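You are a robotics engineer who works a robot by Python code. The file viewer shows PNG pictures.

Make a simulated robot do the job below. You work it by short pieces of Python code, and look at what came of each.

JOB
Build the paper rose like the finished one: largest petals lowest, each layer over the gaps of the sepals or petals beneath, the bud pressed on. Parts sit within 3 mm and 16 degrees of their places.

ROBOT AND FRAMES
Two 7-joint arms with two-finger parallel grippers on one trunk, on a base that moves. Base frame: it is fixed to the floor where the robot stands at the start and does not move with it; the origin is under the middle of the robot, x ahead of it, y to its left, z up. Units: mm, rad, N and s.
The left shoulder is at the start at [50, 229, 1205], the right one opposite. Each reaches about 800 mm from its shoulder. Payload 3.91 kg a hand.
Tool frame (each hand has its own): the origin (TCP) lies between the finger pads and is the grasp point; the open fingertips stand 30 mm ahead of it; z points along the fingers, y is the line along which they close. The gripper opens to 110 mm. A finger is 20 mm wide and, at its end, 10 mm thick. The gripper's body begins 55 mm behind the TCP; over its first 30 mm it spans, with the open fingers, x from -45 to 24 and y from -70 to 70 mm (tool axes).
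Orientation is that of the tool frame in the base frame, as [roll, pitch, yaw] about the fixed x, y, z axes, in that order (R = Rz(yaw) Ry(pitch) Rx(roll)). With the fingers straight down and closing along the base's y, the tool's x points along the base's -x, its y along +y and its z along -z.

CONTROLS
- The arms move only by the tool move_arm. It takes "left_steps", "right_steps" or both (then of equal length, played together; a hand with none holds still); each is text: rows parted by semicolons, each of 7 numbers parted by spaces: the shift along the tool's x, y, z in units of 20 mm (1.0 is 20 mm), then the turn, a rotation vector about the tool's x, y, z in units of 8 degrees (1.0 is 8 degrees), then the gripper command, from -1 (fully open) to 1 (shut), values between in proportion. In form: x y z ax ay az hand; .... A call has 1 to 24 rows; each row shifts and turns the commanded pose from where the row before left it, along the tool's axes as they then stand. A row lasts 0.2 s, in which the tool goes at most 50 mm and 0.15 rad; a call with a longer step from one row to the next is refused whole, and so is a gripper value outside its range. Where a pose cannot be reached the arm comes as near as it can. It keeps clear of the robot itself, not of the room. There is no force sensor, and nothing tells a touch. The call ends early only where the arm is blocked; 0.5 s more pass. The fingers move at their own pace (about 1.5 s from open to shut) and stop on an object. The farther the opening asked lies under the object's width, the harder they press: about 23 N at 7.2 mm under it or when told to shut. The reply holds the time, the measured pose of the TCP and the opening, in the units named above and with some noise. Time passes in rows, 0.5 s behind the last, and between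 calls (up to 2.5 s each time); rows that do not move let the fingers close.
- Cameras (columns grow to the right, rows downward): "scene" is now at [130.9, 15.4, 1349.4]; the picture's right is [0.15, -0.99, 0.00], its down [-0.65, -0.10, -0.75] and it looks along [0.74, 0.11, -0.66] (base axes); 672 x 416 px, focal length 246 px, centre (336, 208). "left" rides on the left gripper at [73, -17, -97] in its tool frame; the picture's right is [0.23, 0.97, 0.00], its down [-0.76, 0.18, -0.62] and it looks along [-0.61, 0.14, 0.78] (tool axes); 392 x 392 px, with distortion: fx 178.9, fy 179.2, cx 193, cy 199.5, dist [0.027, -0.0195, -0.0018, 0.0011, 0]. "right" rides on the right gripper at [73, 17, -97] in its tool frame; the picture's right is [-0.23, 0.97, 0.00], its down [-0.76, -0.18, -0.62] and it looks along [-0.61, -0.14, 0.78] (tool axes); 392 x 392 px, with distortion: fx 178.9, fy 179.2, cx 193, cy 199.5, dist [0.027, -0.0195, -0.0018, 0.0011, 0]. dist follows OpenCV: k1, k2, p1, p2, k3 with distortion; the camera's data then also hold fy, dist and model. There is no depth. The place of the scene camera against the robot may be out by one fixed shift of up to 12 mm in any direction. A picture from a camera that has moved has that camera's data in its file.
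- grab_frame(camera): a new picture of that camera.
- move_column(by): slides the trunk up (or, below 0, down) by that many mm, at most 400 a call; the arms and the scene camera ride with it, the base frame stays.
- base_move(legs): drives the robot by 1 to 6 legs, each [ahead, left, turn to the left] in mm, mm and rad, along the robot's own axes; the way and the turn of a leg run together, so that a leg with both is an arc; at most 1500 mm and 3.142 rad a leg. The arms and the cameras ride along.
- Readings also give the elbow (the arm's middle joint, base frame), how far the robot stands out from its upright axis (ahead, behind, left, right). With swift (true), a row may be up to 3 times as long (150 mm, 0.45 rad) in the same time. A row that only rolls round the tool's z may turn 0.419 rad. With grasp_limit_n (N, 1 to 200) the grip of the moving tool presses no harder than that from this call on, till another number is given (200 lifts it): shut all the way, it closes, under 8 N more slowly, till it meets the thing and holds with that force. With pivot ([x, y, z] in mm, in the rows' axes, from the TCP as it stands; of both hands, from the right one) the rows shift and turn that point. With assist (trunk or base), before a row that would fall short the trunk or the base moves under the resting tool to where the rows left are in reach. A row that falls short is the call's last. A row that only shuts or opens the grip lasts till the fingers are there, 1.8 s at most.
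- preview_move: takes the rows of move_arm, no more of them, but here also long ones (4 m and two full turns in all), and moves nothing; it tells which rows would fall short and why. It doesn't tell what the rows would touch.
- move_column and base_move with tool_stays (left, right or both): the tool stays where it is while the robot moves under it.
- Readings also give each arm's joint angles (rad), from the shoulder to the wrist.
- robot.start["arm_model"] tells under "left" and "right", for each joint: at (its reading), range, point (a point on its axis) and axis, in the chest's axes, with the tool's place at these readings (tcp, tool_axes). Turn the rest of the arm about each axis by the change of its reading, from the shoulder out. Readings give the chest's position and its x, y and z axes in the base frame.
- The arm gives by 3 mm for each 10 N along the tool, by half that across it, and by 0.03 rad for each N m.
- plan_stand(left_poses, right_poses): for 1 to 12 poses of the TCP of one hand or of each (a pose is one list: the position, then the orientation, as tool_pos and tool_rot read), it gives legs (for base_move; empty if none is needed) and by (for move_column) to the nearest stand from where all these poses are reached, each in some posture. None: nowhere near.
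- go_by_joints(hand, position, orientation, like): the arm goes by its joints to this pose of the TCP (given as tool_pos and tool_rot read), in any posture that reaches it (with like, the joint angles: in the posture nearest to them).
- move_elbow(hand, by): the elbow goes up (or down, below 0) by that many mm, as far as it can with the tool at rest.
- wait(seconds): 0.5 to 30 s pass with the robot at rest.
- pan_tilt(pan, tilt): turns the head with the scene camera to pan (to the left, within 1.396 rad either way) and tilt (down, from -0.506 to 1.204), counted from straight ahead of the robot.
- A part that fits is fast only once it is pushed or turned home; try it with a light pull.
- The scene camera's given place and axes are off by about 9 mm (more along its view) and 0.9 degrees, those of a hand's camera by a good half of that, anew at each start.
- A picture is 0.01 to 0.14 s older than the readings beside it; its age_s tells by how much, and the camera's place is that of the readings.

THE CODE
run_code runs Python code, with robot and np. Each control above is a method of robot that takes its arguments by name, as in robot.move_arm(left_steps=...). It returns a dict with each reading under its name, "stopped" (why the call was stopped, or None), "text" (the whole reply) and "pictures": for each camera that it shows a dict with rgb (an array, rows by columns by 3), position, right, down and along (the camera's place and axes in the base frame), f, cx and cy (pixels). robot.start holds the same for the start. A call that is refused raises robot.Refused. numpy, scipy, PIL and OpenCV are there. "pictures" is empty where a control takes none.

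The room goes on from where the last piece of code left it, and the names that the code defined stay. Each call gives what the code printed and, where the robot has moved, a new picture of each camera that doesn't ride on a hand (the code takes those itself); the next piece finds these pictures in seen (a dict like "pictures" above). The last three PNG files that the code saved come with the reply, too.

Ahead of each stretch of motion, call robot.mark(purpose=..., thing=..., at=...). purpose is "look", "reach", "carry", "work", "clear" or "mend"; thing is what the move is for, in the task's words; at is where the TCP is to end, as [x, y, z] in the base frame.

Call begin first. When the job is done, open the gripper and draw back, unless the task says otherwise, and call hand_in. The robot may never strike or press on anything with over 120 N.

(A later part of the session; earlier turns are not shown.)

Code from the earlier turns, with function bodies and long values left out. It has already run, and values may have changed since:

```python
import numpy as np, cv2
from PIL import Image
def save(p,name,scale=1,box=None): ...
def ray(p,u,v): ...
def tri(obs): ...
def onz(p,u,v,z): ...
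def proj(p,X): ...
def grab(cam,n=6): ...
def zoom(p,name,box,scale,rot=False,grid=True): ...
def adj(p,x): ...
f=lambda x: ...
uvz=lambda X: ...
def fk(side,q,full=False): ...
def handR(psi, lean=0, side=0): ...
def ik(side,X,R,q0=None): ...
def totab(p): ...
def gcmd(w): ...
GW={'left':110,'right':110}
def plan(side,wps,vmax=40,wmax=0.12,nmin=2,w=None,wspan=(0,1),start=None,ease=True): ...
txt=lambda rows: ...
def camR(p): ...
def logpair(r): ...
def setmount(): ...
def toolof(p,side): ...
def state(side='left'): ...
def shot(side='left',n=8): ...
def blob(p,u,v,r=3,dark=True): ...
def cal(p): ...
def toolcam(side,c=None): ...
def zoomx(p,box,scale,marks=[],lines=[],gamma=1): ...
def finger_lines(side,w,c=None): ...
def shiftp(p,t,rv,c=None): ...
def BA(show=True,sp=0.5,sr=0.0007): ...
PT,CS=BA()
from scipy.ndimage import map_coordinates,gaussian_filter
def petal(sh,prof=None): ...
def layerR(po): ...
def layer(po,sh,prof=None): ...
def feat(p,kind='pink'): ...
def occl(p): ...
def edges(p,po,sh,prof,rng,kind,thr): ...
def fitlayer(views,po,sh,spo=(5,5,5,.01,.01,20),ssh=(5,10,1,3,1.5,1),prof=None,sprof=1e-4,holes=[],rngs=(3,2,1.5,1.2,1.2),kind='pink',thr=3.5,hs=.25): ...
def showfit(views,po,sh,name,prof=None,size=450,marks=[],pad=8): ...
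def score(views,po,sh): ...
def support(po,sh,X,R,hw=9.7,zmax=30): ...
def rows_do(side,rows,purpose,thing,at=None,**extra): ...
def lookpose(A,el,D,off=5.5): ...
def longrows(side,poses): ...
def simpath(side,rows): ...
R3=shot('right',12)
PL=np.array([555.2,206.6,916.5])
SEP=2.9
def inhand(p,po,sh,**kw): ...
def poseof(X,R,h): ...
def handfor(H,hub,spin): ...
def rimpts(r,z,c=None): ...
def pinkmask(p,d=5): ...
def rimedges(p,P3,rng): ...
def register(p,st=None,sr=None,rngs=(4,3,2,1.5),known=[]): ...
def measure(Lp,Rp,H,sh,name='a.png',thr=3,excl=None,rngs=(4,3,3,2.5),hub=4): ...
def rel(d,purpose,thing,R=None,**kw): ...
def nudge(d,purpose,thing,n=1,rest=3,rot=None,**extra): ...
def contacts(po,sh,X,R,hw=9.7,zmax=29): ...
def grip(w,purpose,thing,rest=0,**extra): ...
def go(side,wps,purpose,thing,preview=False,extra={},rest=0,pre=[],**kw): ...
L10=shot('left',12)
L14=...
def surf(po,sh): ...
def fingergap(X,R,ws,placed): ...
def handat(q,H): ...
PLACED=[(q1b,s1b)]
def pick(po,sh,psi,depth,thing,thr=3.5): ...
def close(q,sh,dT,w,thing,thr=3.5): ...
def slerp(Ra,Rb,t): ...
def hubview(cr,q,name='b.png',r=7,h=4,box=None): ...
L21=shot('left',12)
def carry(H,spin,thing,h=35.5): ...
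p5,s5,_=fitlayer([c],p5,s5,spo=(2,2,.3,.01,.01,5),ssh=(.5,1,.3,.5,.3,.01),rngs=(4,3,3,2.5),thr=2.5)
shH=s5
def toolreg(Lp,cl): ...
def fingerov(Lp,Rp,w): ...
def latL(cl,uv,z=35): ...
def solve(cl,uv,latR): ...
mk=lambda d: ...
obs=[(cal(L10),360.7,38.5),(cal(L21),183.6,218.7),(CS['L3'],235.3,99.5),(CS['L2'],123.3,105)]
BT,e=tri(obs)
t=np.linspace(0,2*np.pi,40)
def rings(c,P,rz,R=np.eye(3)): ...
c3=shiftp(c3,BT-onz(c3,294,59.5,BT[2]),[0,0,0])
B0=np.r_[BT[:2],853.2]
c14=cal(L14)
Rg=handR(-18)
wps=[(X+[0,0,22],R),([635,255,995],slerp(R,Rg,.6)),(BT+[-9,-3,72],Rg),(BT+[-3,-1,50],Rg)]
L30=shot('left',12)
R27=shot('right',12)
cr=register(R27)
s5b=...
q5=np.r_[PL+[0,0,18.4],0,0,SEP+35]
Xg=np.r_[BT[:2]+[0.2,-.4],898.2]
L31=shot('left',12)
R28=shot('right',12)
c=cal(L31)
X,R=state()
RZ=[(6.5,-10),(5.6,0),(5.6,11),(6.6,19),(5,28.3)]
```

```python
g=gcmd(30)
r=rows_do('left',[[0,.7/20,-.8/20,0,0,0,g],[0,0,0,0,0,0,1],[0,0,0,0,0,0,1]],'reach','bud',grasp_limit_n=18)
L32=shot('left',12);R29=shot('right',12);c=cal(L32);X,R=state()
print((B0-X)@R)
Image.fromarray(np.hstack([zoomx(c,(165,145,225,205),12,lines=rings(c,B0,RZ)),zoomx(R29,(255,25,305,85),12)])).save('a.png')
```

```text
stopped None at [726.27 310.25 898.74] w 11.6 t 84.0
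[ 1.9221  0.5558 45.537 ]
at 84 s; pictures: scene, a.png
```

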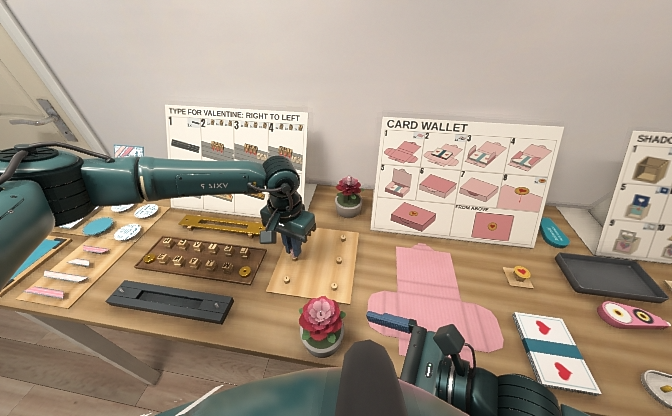

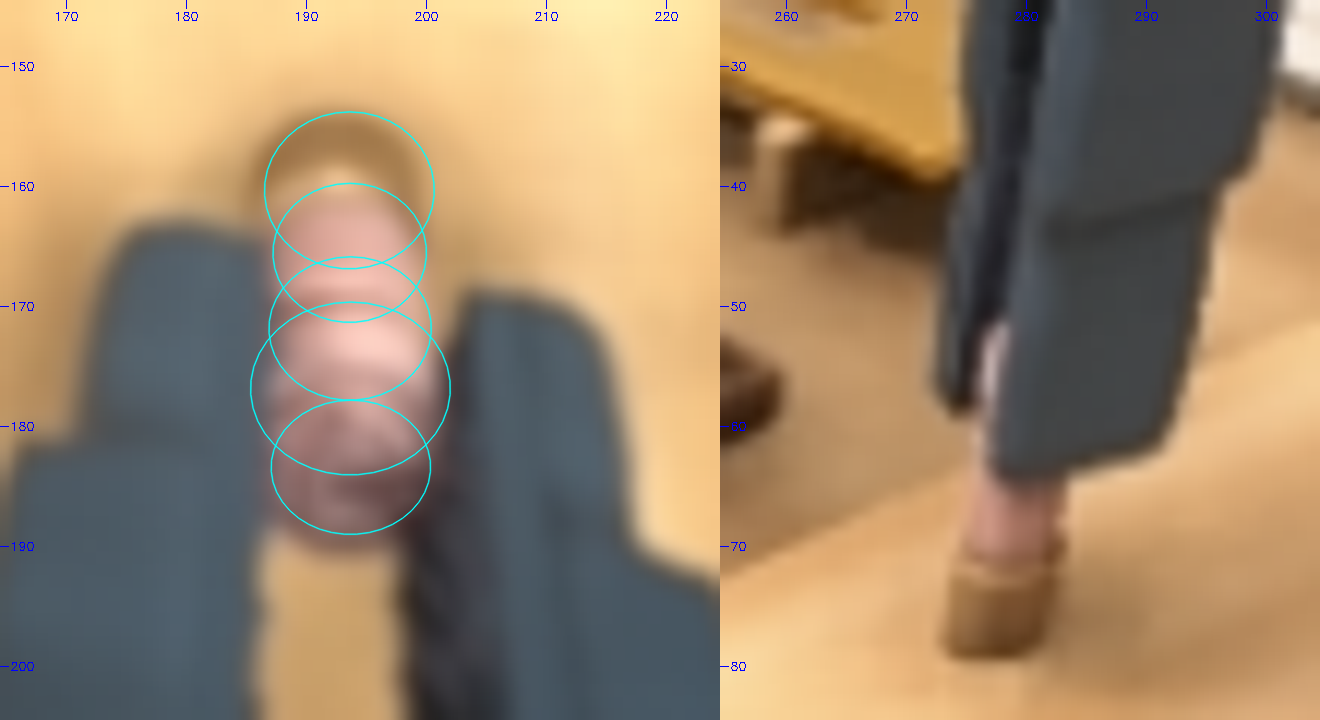

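```python
HB=(np.array([1.7,.5,44.3]),Rg.T@np.eye(3));GW['left']=0
r=carry(HB,0,'bud',h=40)
L33=shot('left',12);R30=shot('right',12);cl,cr=register(L33),register(R30);Xr,Rr=toolreg(L33,cl);B=Xr+Rr@HB[0];print(B-PL)
RZ=[(5.6,0),(5.6,11),(6.6,19),(5,28.3)]
def budview(cl,cr,B,name='a.png'):
    u,v=proj(cr,B)[0].round().astype(int);wire=lambda c:[proj(c,[PL+[0,0,18.4],PL+[0,0,29.3]])]
    box=(u-25,v-22,u+25,v+38)
    Image.fromarray(np.vstack([np.hstack([zoomx(cl,(168,145,218,205),11),zoomx(cr,box,11,gamma=.8)]),np.hstack([zoomx(cl,(168,145,218,205),11,lines=rings(cl,B,RZ)+wire(cl)),zoomx(cr,box,11,gamma=.8,lines=rings(cr,B,RZ[:2])+wire(cr))])])).save(name)
budview(cl,cr,B)
```

```text
[170. 105. -50.] [167. 103. -24.] [158.  97.   3.] [141.  87.  24.] [118.  73.  37.] [94. 58. 47.] [70. 43. 53.] [45. 28. 56.] [20. 12. 55.] [ 1.  1. 49.] [ 0. -0. 40.] every row is in reach
15 rows; at [ 555.82  206.03 1001.56] err [-0.84  0.43  0.76] rot err [-0.03 -0.05 -0.05] w 11.6 q [1.6, 0.497, -1.649, 2.217, -1.587, 1.506, -1.737] t 87.1
left reg [-0.8584 -0.1549  1.6436 -0.0002  0.0002 -0.0003] n 19 13 rms 0.17
right reg [ 0.2048  0.2874 -0.6085  0.0001 -0.      0.    ] n 20 39 rms 0.32
[-1.6707  0.1764 42.1928]
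at 87 s; pictures: scene, a.png
```

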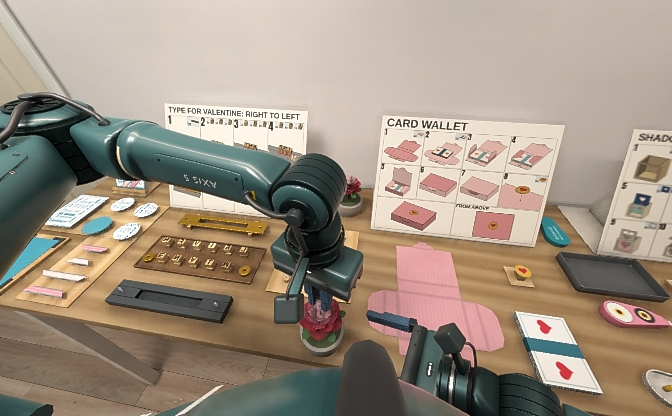

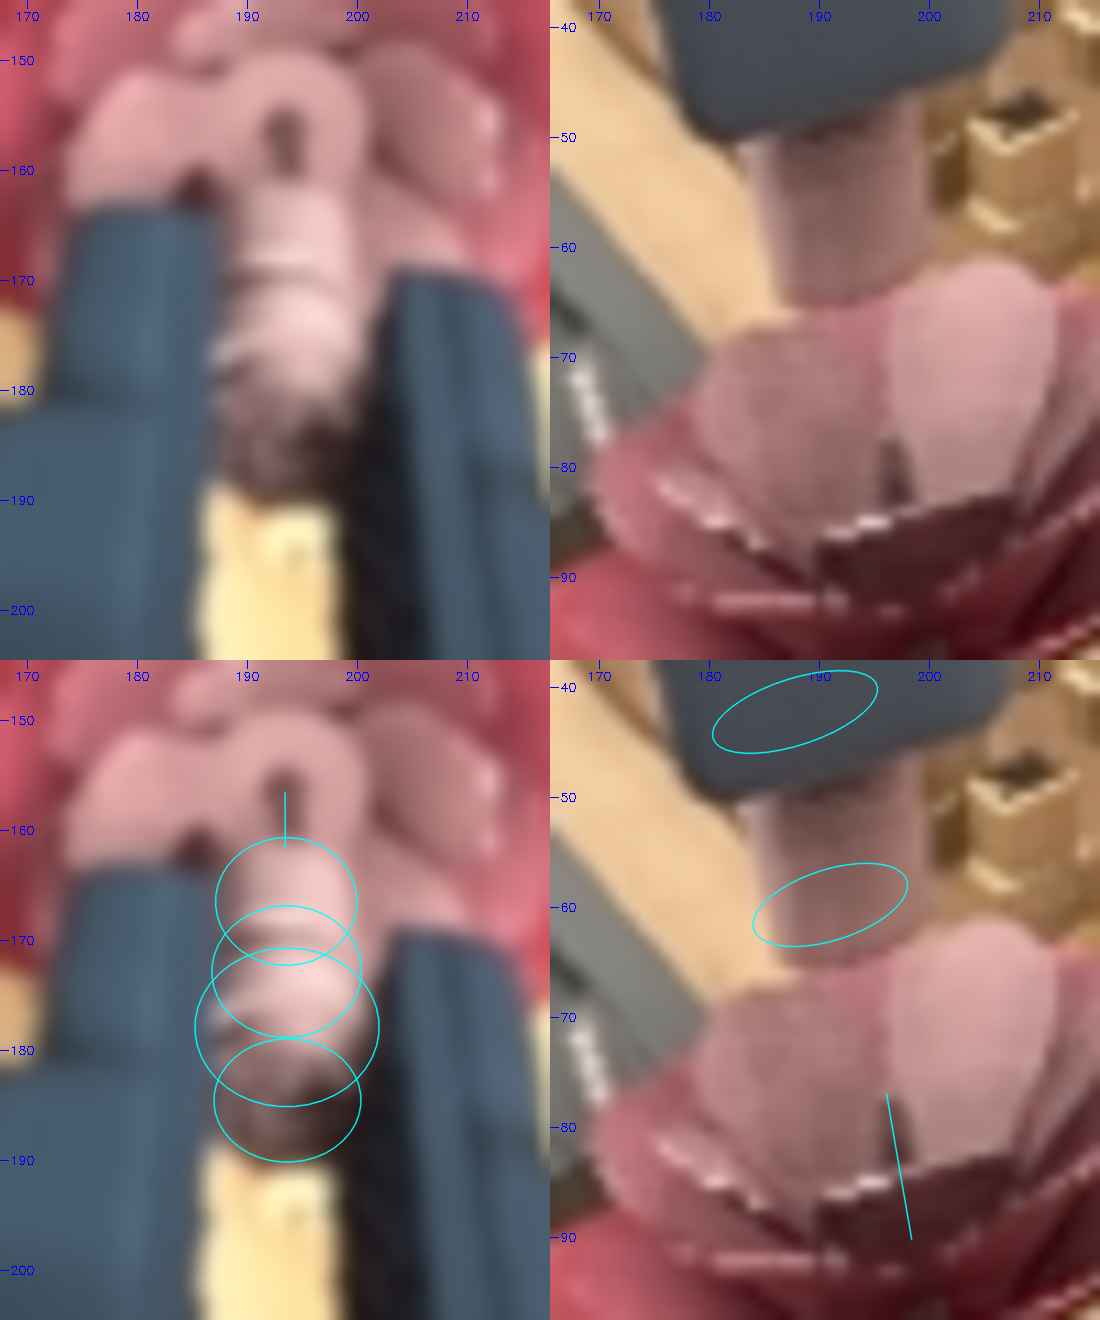

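```python
def rowedges(p,rows,ul,ur,F):
    out=[]
    for v in rows:
        f=gaussian_filter(F[v],.5);g=np.gradient(f);e=[]
        for u0,sg in((ul(v),1),(ur(v),-1)):
            u0=int(round(u0));s=sg*g[u0-3:u0+4];j=np.argmax(s[1:-1])+1;w=np.clip(s[j-1:j+2],0,None);e.append(u0-3+j+(w[2]-w[0])/w.sum())
        out.append((v,*e))
    return np.array(out)
a=R30['rgb'].astype(float);F=(a[...,2]-a[...,1])/(a[...,0]+20)*150
E=rowedges(R30,range(51,62),lambda v:184+(v-55)*.18,lambda v:199.3+(v-55)*.16,F);print(E.round(2))
def latRpx(cr,u,v):
    o,d=ray(cr,u,v);n=np.cross([0,0,1],d);n/=-np.linalg.norm(n);return (o-PL)@n
for v,l,r_ in E: print(v,round(latRpx(cr,l,v),2),round(latRpx(cr,r_,v),2),round((latRpx(cr,l,v)+latRpx(cr,r_,v))/2,2))
print('wire',latRpx(cr,196.6,80))
print('L: wire',latL(cl,(193.4,158),22),'bud',latL(cl,(194,165),42),latL(cl,(193.4,188),68))
Image.fromarray(zoomx(L33,(178,148,210,195),20,gamma=1.2)).save('a.png')
```

```text
[[ 51.   182.27 199.18]
 [ 52.   183.01 200.1 ]
 [ 53.   183.22 200.84]
 [ 54.   183.87 200.84]
 [ 55.   183.95 200.86]
 [ 56.   184.03 200.8 ]
 [ 57.   184.09 200.89]
 [ 58.   184.87 200.98]
 [ 59.   184.95 200.95]
 [ 60.   185.01 200.03]
 [ 61.   185.05 199.11]]
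51.0 -6.83 5.6 -0.61
52.0 -6.44 6.17 -0.13
53.0 -6.44 6.62 0.09
54.0 -6.11 6.51 0.2
55.0 -6.2 6.42 0.11
56.0 -6.3 6.28 -0.01
57.0 -6.41 6.23 -0.09
58.0 -5.98 6.2 0.11
59.0 -6.08 6.06 -0.01
60.0 -6.18 5.25 -0.47
61.0 -6.32 4.43 -0.94
wire -0.018893151670222083
L: wire (np.float64(-0.014274691226567736), array([0.0714, 0.9974])) bud (np.float64(0.4959064824878581), array([0.0647, 0.9979])) (np.float64(-0.13018301504067076), array([0.0729, 0.9973]))
at 87 s; pictures: a.png
```

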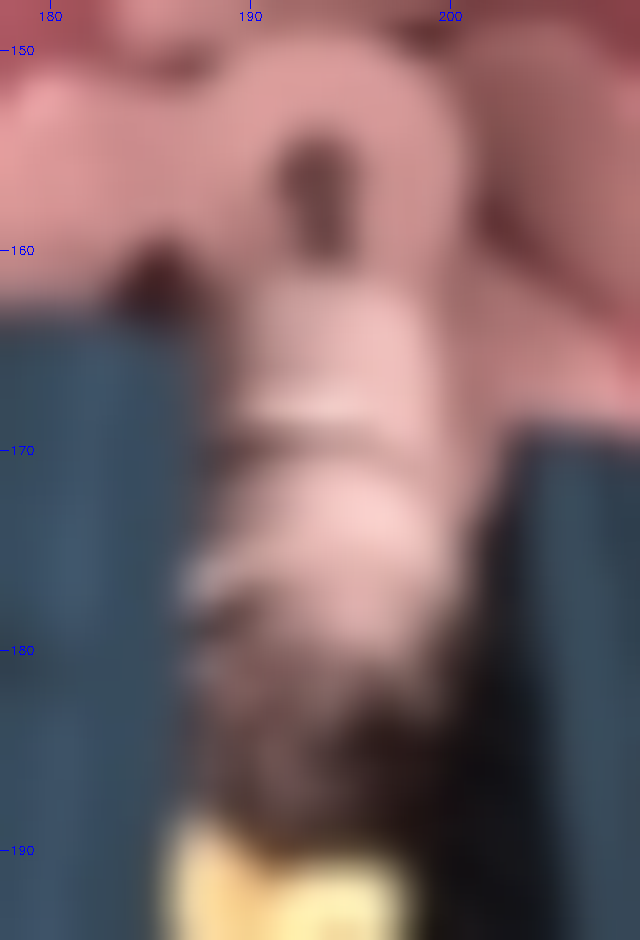

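```python
nudge([.15,-.1,-8.3],'carry','bud',n=3,rest=3)
L34=shot('left',12);R31=shot('right',12);cl,cr=register(L34),register(R31);Xr,Rr=toolreg(L34,cl);B=Xr+Rr@HB[0];print(B-PL)
budview(cl,cr,B)
def fingerR(p,cr,rows):
    a=p['rgb'].astype(float);F=(a[...,2]-a[...,0]);o=[]
    for v in rows:
        m=np.where((F[v,160:225]>3))[0]+160;E=rowedges(p,[v],lambda v:m.min(),lambda v:m.max(),F)[0];o.append([latRpx(cr,E[1],v),latRpx(cr,E[2],v)])
    o=np.array(o);return o.mean(0).round(2),o.mean().round(2)
print('finger before',fingerR(R30,register(R30),range(22,38)),'now',fingerR(R31,cr,range(36,50)))
print('L lat',latL(cl,(193.7,166.5),33))
```

```text
stopped None at [555.81 205.24 992.88] w 11.6 t 88.4
left reg [ 0.0007  0.3456  1.0004 -0.0002  0.0002 -0.0003] n 18 15 rms 0.23
right reg [ 0.2245  0.2264 -0.5345  0.     -0.      0.0001] n 20 39 rms 0.24
[-0.8047 -0.0067 32.8684]
right reg [ 0.2048  0.2874 -0.6085  0.0001 -0.      0.    ] n 20 39 rms 0.32
finger before (array([-10.04,  12.68]), np.float64(1.32)) now (array([-9.45, 13.63]), np.float64(2.09))
L lat (np.float64(0.095687852277862), array([0.0636, 0.998 ]))
at 88 s; pictures: scene, a.png
```

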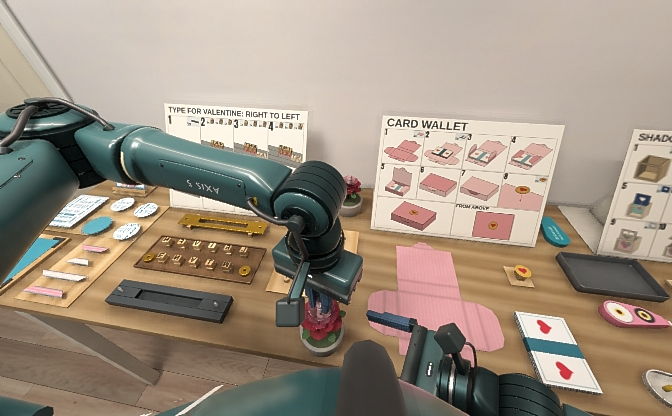

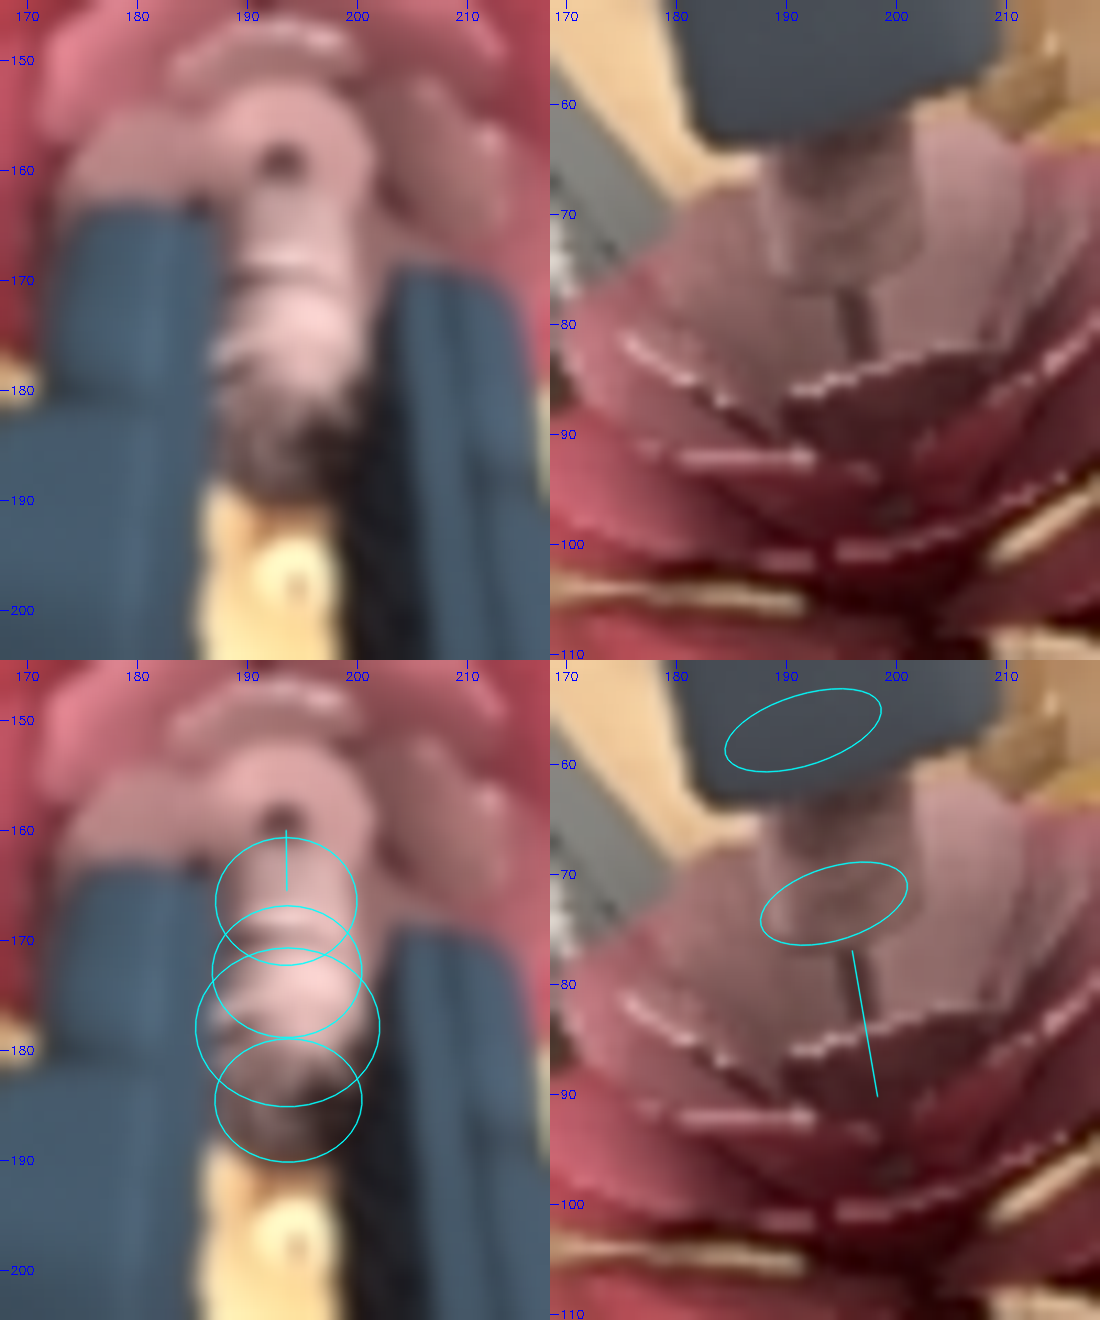

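```python
nudge([-.3,0,-7.5],'carry','bud',n=5,rest=2)
L35=shot('left',12);R32=shot('right',12);cl,cr=register(L35),register(R32);Xr,Rr=toolreg(L35,cl);B=Xr+Rr@HB[0];print(B-PL)
budview(cl,cr,B)
print('finger',fingerR(R32,cr,range(46,58)))
def fingerZ(p,cr,r=15.8):
    a=p['rgb'].astype(float);F=gaussian_filter(a[...,2]-a[...,0],.5);zs=[]
    for u in range(190,203):
        col=F[30:110,u];v=np.where(col>0)[0].max();v=30+v+col[v]/(col[v]-col[v+1]);o,d=ray(cr,u,v);n=np.array([-.309,-.951,0]);s=(r-(o-PL)@n)/(d@n);zs.append((o+d*s-PL)[2])
    return np.round(np.median(zs),2)
print('fingertip z',fingerZ(R30,register(R30)),fingerZ(R31,register(R31)),fingerZ(R32,cr))
```

```text
stopped None at [556.73 206.89 984.53] w 11.6 t 89.9
left reg [-0.6647 -0.6105  1.2446 -0.0005 -0.     -0.0009] n 22 16 rms 0.17
right reg [ 0.3093  0.2903 -0.6748 -0.      0.      0.    ] n 17 39 rms 0.3
[-0.618   0.5295 24.779 ]
finger (array([-9.28, 13.66]), np.float64(2.19))
right reg [ 0.2048  0.2874 -0.6085  0.0001 -0.      0.    ] n 20 39 rms 0.32
right reg [ 0.2245  0.2264 -0.5345  0.     -0.      0.0001] n 20 39 rms 0.24
fingertip z 55.22 46.54 38.47
at 90 s; pictures: scene, a.png
```

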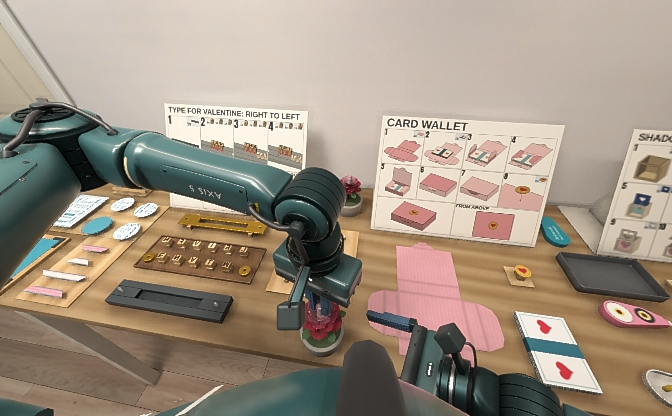

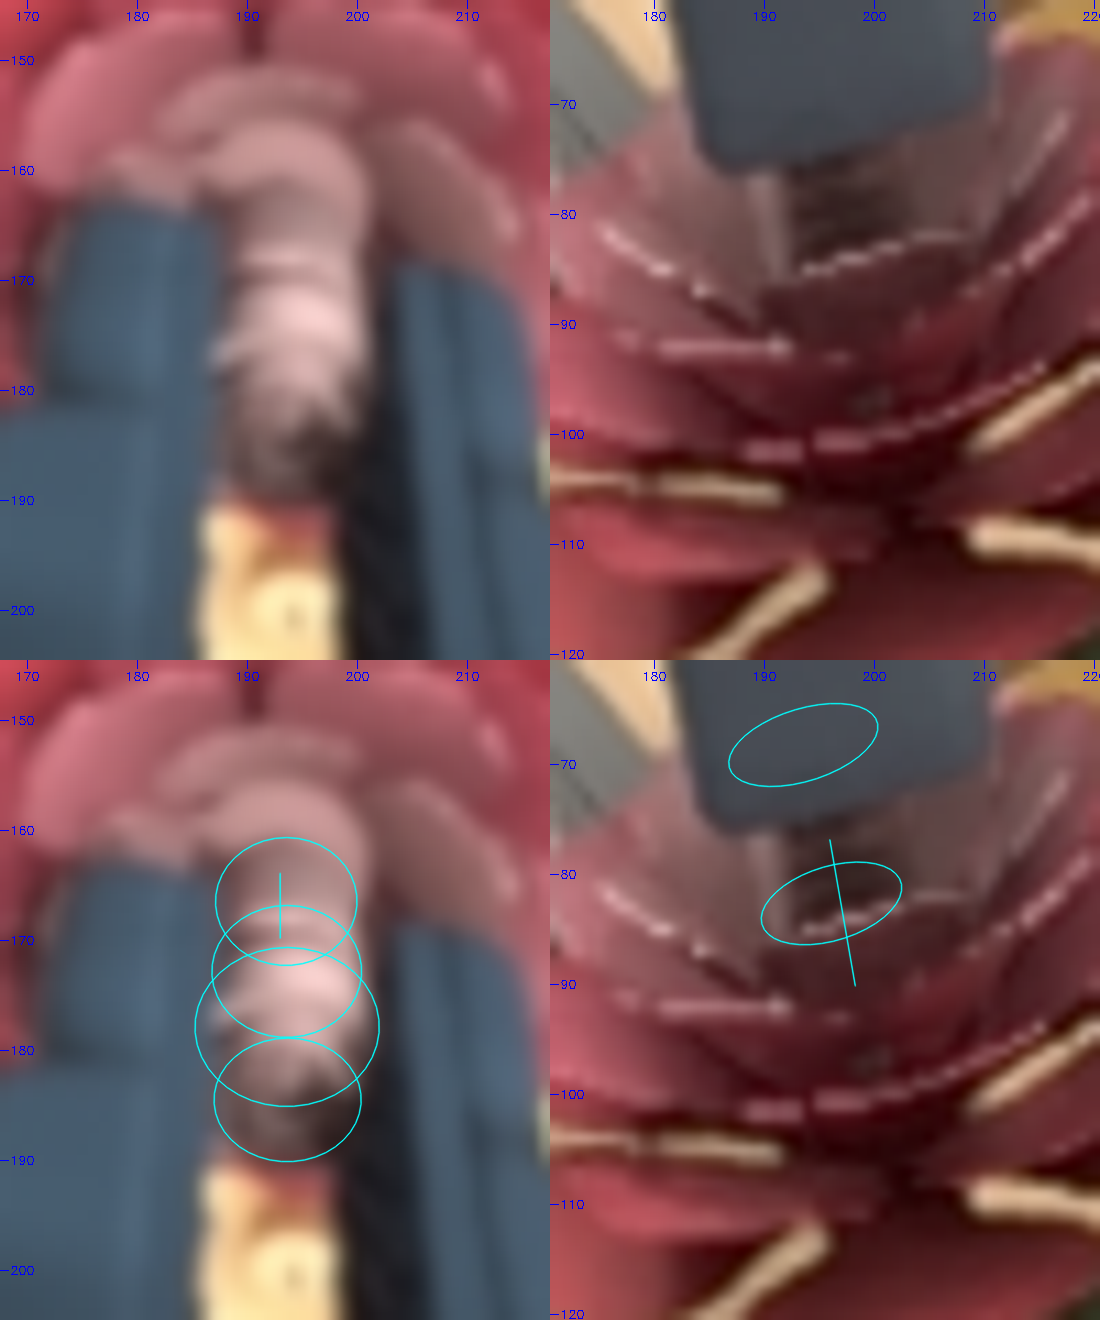

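```python
nudge([0,-.2,-8.8],'work','bud',n=5,rest=3)
L36=shot('left',12);R33=shot('right',12);cl,cr=register(L36),register(R33);Xr,Rr=toolreg(L36,cl);B=Xr+Rr@HB[0];print(B-PL)
budview(cl,cr,B)
print('fingertip z',fingerZ(R33,cr))
```

```text
stopped None at [555.72 206.14 978.27] w 11.6 t 91.6
left reg [ 0.4909  0.4514  0.8257 -0.0003 -0.0002 -0.0003] n 20 16 rms 0.18
right reg [ 0.352   0.3845 -0.7294  0.      0.     -0.    ] n 18 39 rms 0.27
[-0.122   0.9623 18.1062]
fingertip z 32.38
at 92 s; pictures: scene, a.png
```

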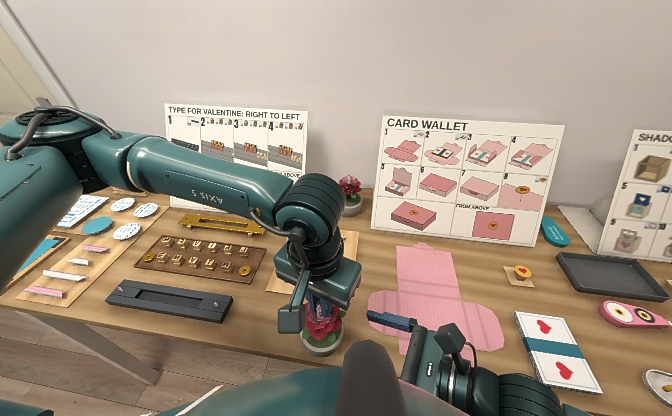

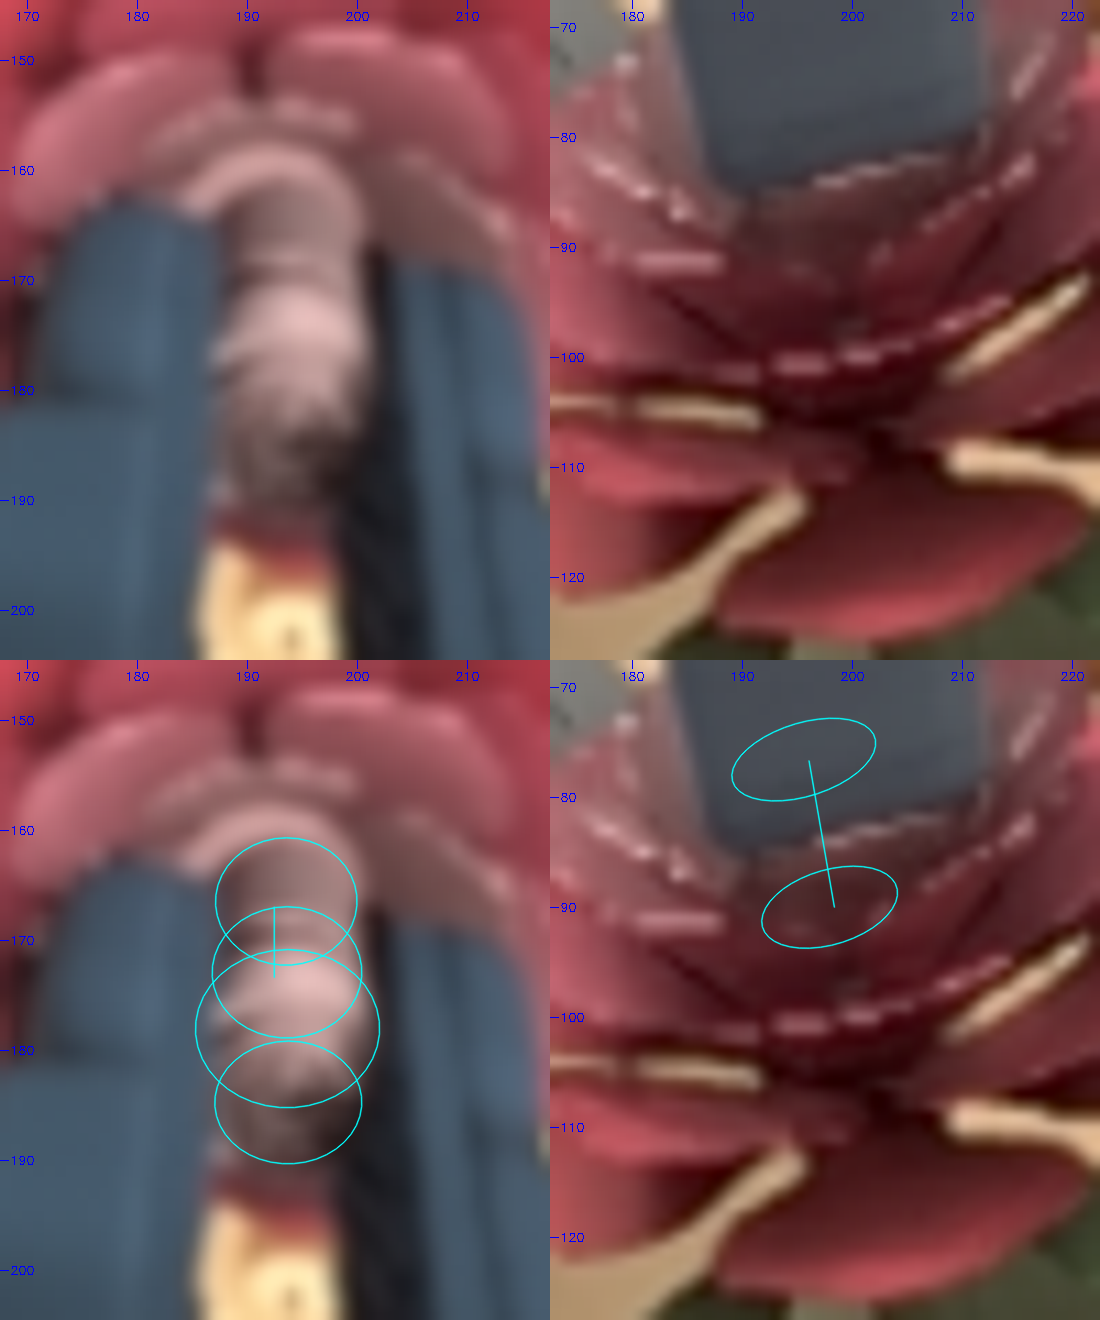

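```python
X,R=state();mk=lambda d:[*(R.T@np.array(d,float)/20),0,0,0,1]
r=rows_do('left',[mk([0,0,2.4]),mk([0,0,0]),mk([0,0,0]),mk([0,0,1.7]),mk([0,0,1.7])]+[mk([0,0,0])]*3,'work','bud',at=X+[0,0,3],grasp_limit_n=2)
L37=shot('left',12);R34=shot('right',12);cl,cr=register(L37),register(R34);Xr,Rr=toolreg(L37,cl);B=Xr+Rr@HB[0];print(B-PL)
print('fingertip z',fingerZ(R34,cr))
Image.fromarray(np.vstack([np.hstack([zoomx(p,(173,148,213,200),11) for p in(L35,L36,L37)]),np.hstack([zoomx(p,(175,60,215,110),11,gamma=.7) for p in(R32,R33,R34)])])).save('a.png')
```

```text
stopped None at [556.23 205.82 981.62] w 12.0 t 93.3
left reg [-0.189   0.7174  1.8701 -0.0001  0.0003  0.0005] n 15 16 rms 0.15
right reg [ 0.3102  0.4991 -0.8061  0.0001 -0.0001  0.    ] n 16 39 rms 0.3
[-0.3889  0.9689 22.4612]
fingertip z 35.73
at 93 s; pictures: scene, a.png
```

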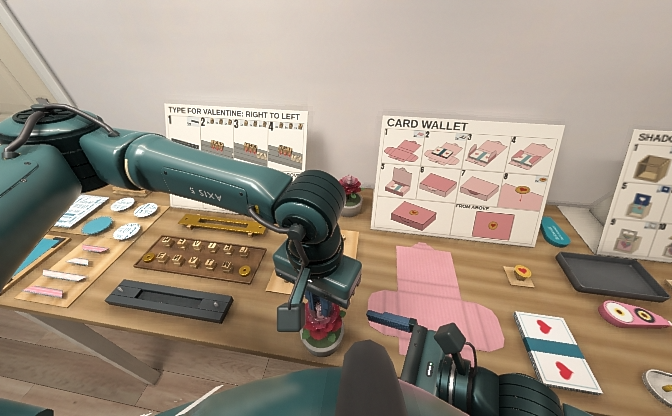

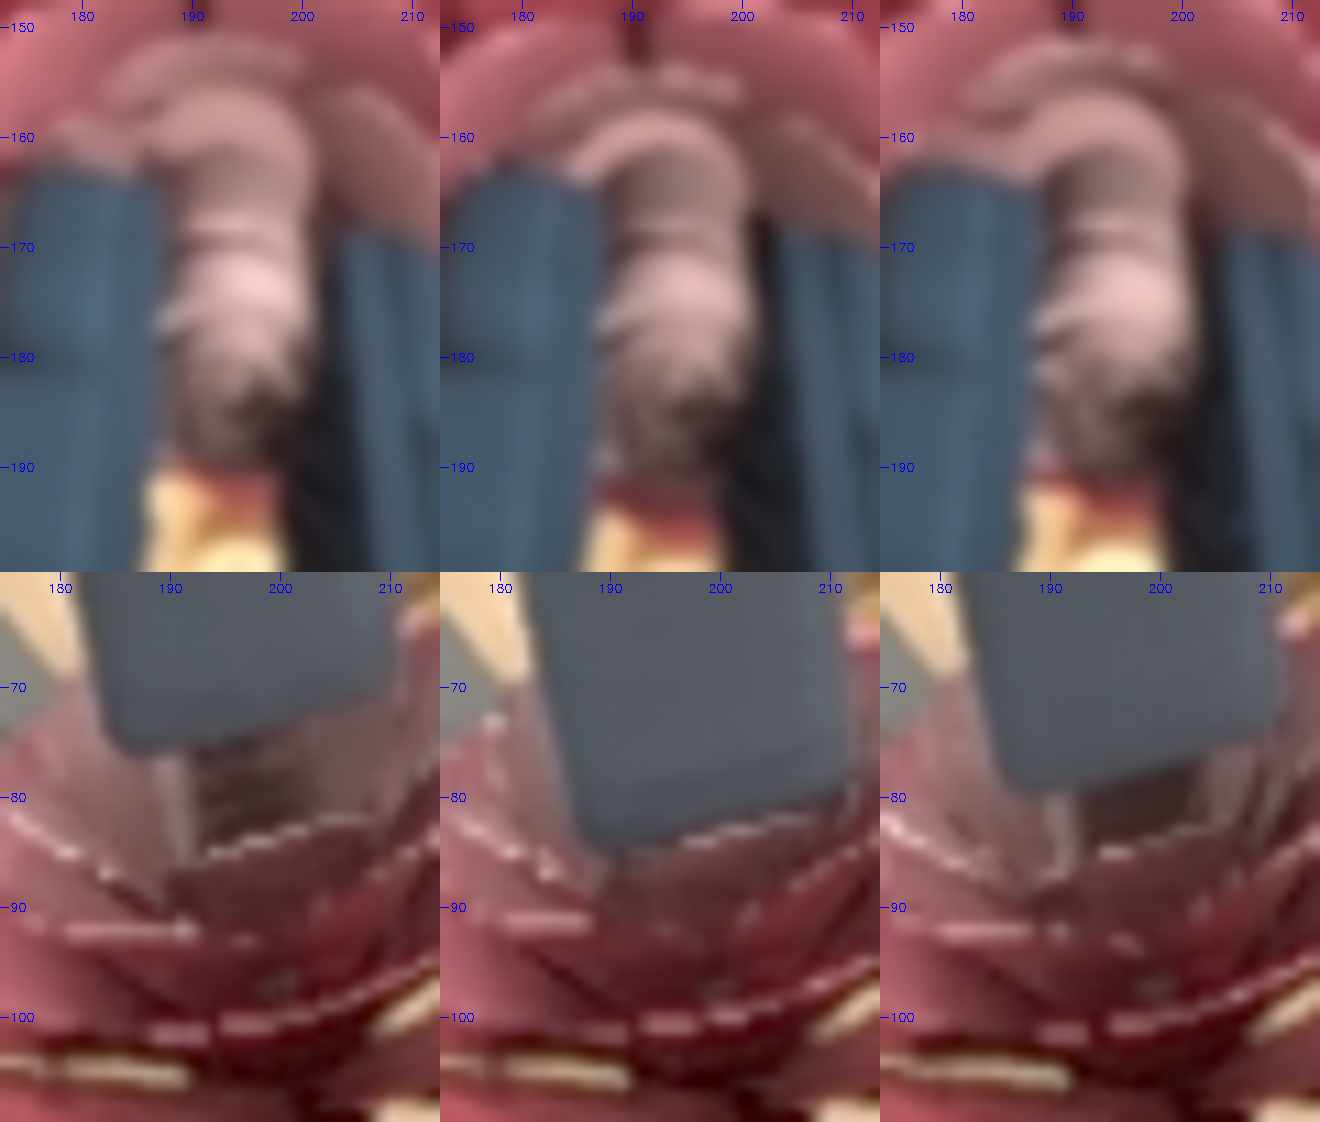

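```python
X,R=state();mk=lambda d,g:[*(R.T@np.array(d,float)/20),0,0,0,g]
go_=gcmd(22)
r=rows_do('left',[mk([0,0,-2],1),mk([0,0,0],go_),mk([0,0,0],go_),mk([0,0,9],go_),mk([0,0,10],go_),mk([-1.2,0,6],go_),mk([0,0,0],go_),mk([0,0,0],1),mk([0,0,0],1)],'reach','bud',at=X+[-1.2,0,23],grasp_limit_n=23)
L38=shot('left',12);R35=shot('right',12);cl,cr=register(L38),register(R35);Xr,Rr=toolreg(L38,cl);print(Xr+Rr@[0,0,30]-PL)
print('fingertip z',fingerZ(R35,cr,10))
Bh=PL+[0,0,18.4]
Image.fromarray(np.hstack([zoomx(cl,(160,125,230,205),8),zoomx(cr,(160,25,235,105),8,gamma=.8),])).save('a.png')
Image.fromarray(np.hstack([zoomx(cl,(160,125,230,205),8,lines=rings(cl,Bh,RZ)),zoomx(cr,(160,25,235,105),8,gamma=.8,lines=rings(cr,Bh,RZ)),])).save('b.png')
```

```text
stopped None at [ 555.45  206.31 1005.7 ] w 0.0 t 96.2
left reg [-0.5215  0.3772  0.5558 -0.      0.0002  0.0001] n 17 14 rms 0.14
right reg [ 0.2076  0.2315 -0.5196  0.     -0.      0.    ] n 17 39 rms 0.19
[-0.1137  0.118  59.5401]
Traceback (most recent call last):
  File "code78", line 6, in <module>
    print('fingertip z',fingerZ(R35,cr,10))
                        ~~~~~~~^^^^^^^^^^^
  File "code75", line 9, in fingerZ
    col=F[30:110,u];v=np.where(col>0)[0].max();v=30+v+col[v]/(col[v]-col[v+1]);o,d=ray(cr,u,v);n=np.array([-.309,-.951,0]);s=(r-(o-PL)@n)/(d@n);zs.append((o+d*s-PL)[2])
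                      ~~~~~~~~~~~~~~~~~~~~~~^^
ValueError: zero-size array to reduction operation maximum which has no identity
at 96 s; pictures: scene
```

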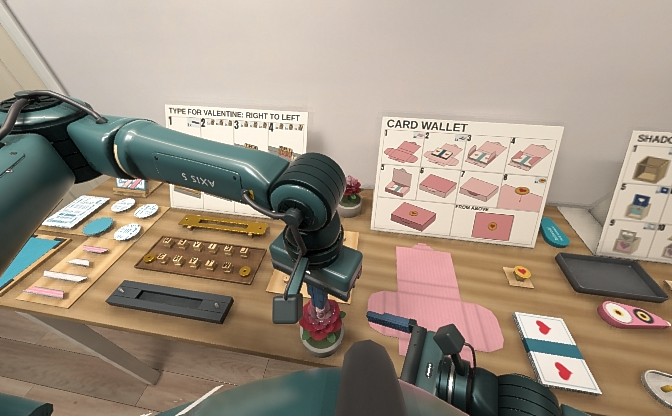

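```python
Bh=PL+[0,0,18.4]
Image.fromarray(np.hstack([zoomx(cl,(160,125,230,205),8),zoomx(cr,(160,25,235,105),8,gamma=.8),])).save('a.png')
Image.fromarray(np.hstack([zoomx(cl,(160,125,230,205),8,lines=rings(cl,Bh,RZ)),zoomx(cr,(160,25,235,105),8,gamma=.8,lines=rings(cr,Bh,RZ)),])).save('b.png')
```

```text
at 96 s; pictures: a.png, b.png
```

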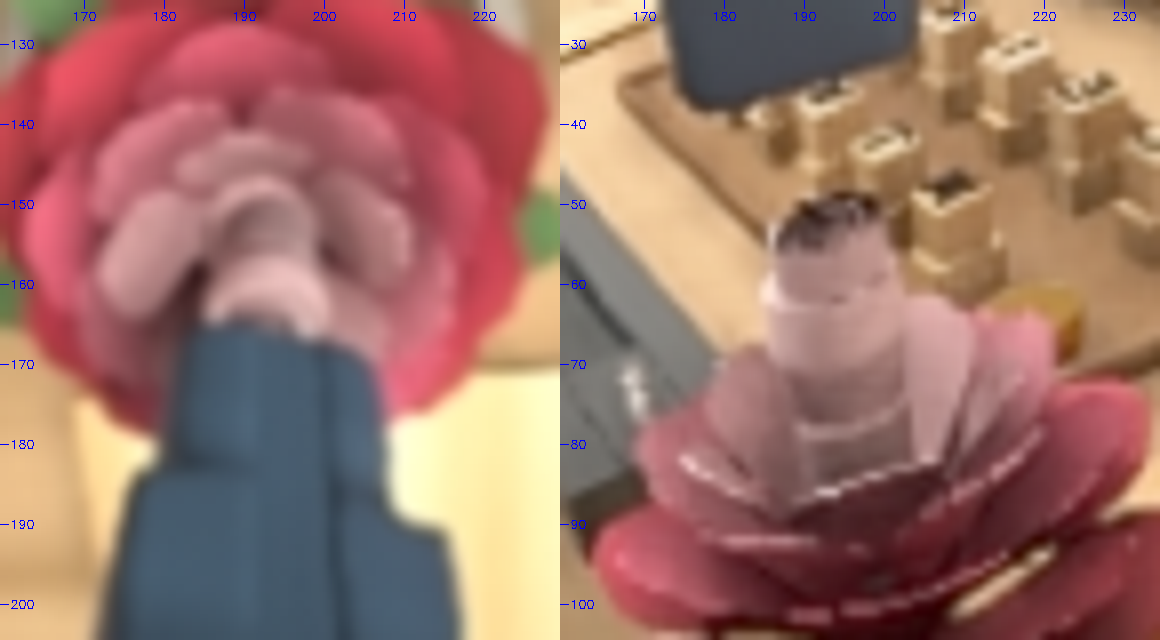

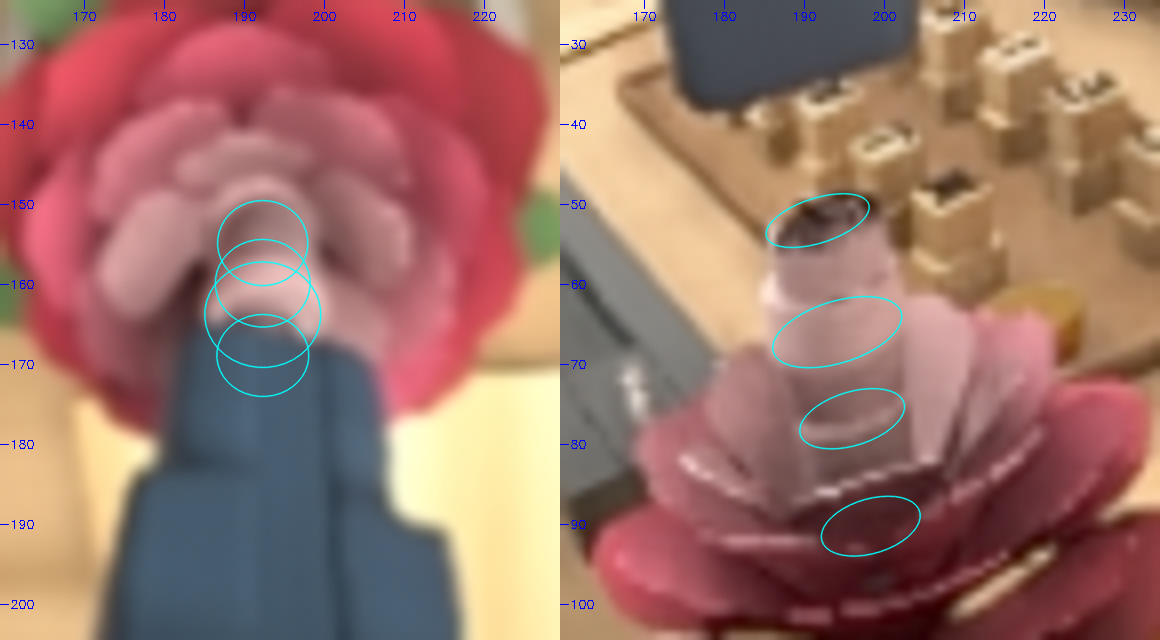

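```python
def fingerZ(p,cr,r=15.8,us=range(186,199)):
    a=p['rgb'].astype(float);F=gaussian_filter(a[...,2]-a[...,0],.5);zs=[]
    for u in us:
        col=F[15:110,u];v=np.argmax(col<0)-1;v=15+v+col[v]/(col[v]-col[v+1]);o,d=ray(cr,u,v);n=np.array([-.309,-.951,0]);s=(r-(o-PL)@n)/(d@n);zs.append((o+d*s-PL)[2])
    return np.round(np.median(zs),2)
z0=fingerZ(R35,cr,10,range(182,196));print(z0)
X,R=state();mk=lambda d:[*(R.T@np.array(d,float)/20),0,0,0,1]
dz=z0-46.3
r=rows_do('left',[mk([0,0,-(dz-1)*.45]),mk([0,0,-(dz-1)*.35]),mk([0,0,-(dz-1)*.2])]+[mk([0,0,-1.5])]*5+[mk([0,0,0])]*3,'work','bud',at=X-[0,0,dz+2])
L39=shot('left',12);R36=shot('right',12);cl,cr=register(L39),register(R36);Xr,Rr=toolreg(L39,cl);print(Xr+Rr@[0,0,30]-PL)
print('commanded',z0-dz-6.5,'fingertip z',fingerZ(R36,cr,10))
Image.fromarray(np.hstack([zoomx(cl,(160,125,230,205),8),zoomx(cr,(160,25,235,105),8,gamma=.8),])).save('a.png')
```

```text
60.19
stopped None at [554.06 206.02 991.77] w 0.0 t 98.5
left reg [ 0.5372  0.0238  1.2726 -0.0001 -0.0002 -0.0004] n 13 15 rms 0.11
right reg [ 0.8372  0.0851 -0.3167 -0.     -0.0001 -0.0001] n 21 39 rms 0.33
[-0.2839 -0.6161 46.3665]
commanded 39.8 fingertip z 46.57
at 99 s; pictures: scene, a.png
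```

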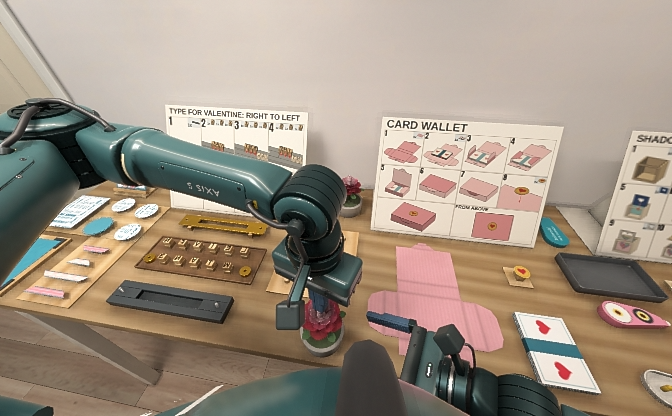

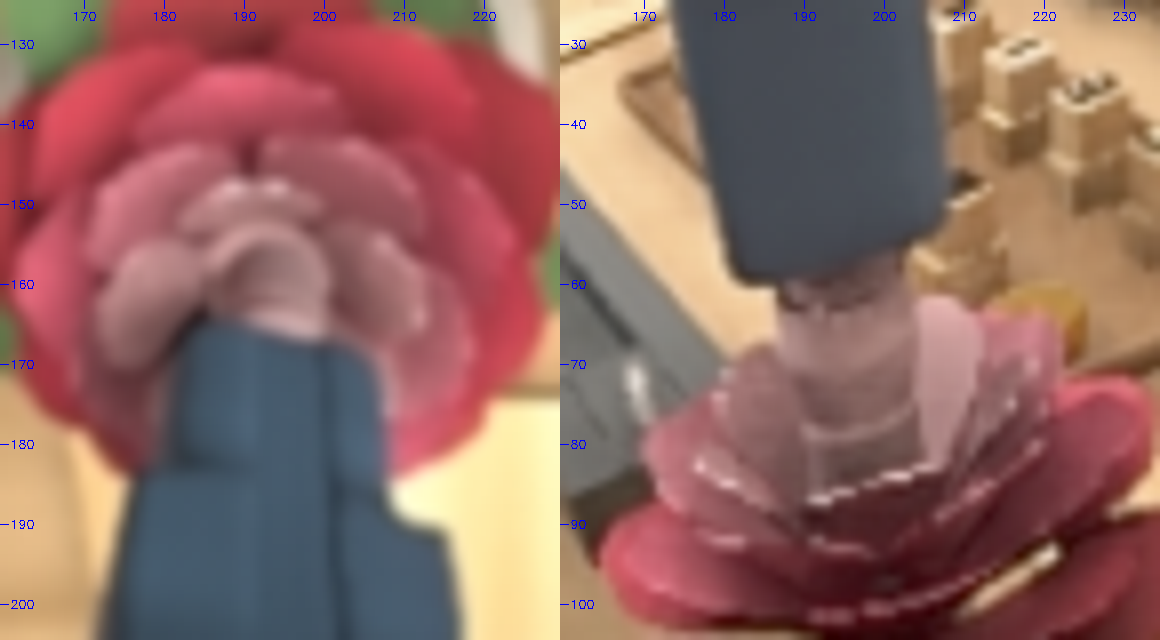

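```python
X,R=state();mk=lambda d,g:[*(R.T@np.array(d,float)/20),0,0,0,g]
go_=gcmd(24)
r=rows_do('left',[mk([0,0,5],1),mk([0,0,5],1),mk([0,0,0],1),mk([0,0,0],go_),mk([0,0,0],go_),mk([.3,.4,-7],go_),mk([0,0,-6.5],go_),mk([0,0,0],go_),mk([0,0,0],go_)],'reach','bud',at=X+[0,0,-10.3])
L40=shot('left',12);R37=shot('right',12);cl,cr=register(L40),register(R37);Xr,Rr=toolreg(L40,cl);print(Xr+Rr@[0,0,30]-PL,'fingertip z',fingerZ(R37,cr,22,range(188,201)))
Image.fromarray(np.hstack([zoomx(cl,(160,135,230,215),8),zoomx(cr,(160,35,235,115),8,gamma=.8),])).save('a.png')
```

```text
stopped None at [554.4  204.92 982.02] w 23.8 t 100.8
left reg [ 0.3406  1.5225  0.2436  0.     -0.     -0.0001] n 21 16 rms 0.16
right reg [ 1.5717 -0.3039 -0.4296 -0.0003 -0.0001 -0.0005] n 18 39 rms 0.32
[-0.3429 -0.1341 35.5619] fingertip z 34.49
at 101 s; pictures: scene, a.png
```

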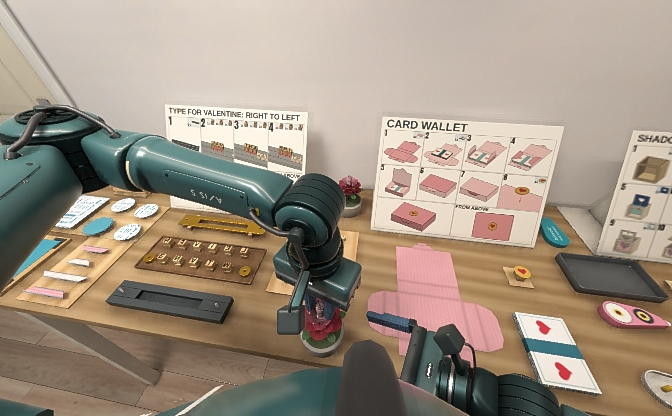

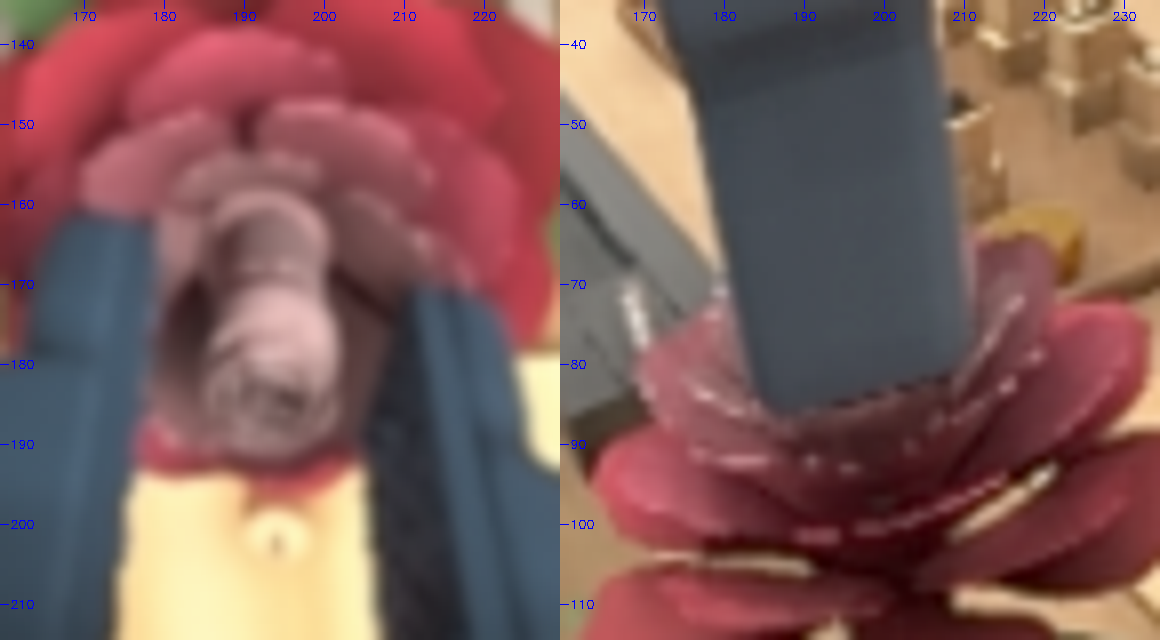

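```python
X,R=state();mk=lambda d,g:[*(R.T@np.array(d,float)/20),0,0,0,g]
r=rows_do('left',[mk([0,0,0],1)]*3,'work','bud',grasp_limit_n=2)
L41=shot('left',12);R38=shot('right',12)
r=rows_do('left',[mk([0,0,1.2],1)]*3+[mk([0,0,0],1)]*3,'work','bud',at=X+[0,0,3.6])
L42=shot('left',12);R39=shot('right',12)
for Lp,Rp in((L41,R38),(L42,R39)):
    cl,cr=register(Lp),register(Rp);Xr,Rr=toolreg(Lp,cl);print(Xr+Rr@[0,0,30]-PL,'fingertip z',fingerZ(Rp,cr,16,range(188,201)))
Image.fromarray(np.vstack([np.hstack([zoomx(p,(168,145,218,200),11) for p in(L41,L42)]),np.hstack([zoomx(p,(170,60,220,115),11,gamma=.7) for p in(R38,R39)])])).save('a.png')
```

```text
stopped None at [554.41 204.84 982.33] w 12.1 t 102.6
stopped None at [555.41 206.4  984.41] w 12.1 t 103.9
left reg [ 0.624   1.7628  1.4438  0.0003 -0.0003 -0.0001] n 18 16 rms 0.15
right reg [ 1.4858 -0.4408 -0.2969 -0.0004 -0.0002 -0.0005] n 17 39 rms 0.28
[-0.0145  0.0369 37.0923] fingertip z 35.19
left reg [-0.6071  0.2812  0.5442 -0.0001  0.0003 -0.0014] n 8 16 rms 0.31
right reg [ 2.009  -0.4304 -0.8206 -0.0006 -0.0003 -0.0005] n 18 39 rms 0.37
[-0.2993 -0.04   38.2335] fingertip z 36.78
at 104 s; pictures: scene, a.png
```

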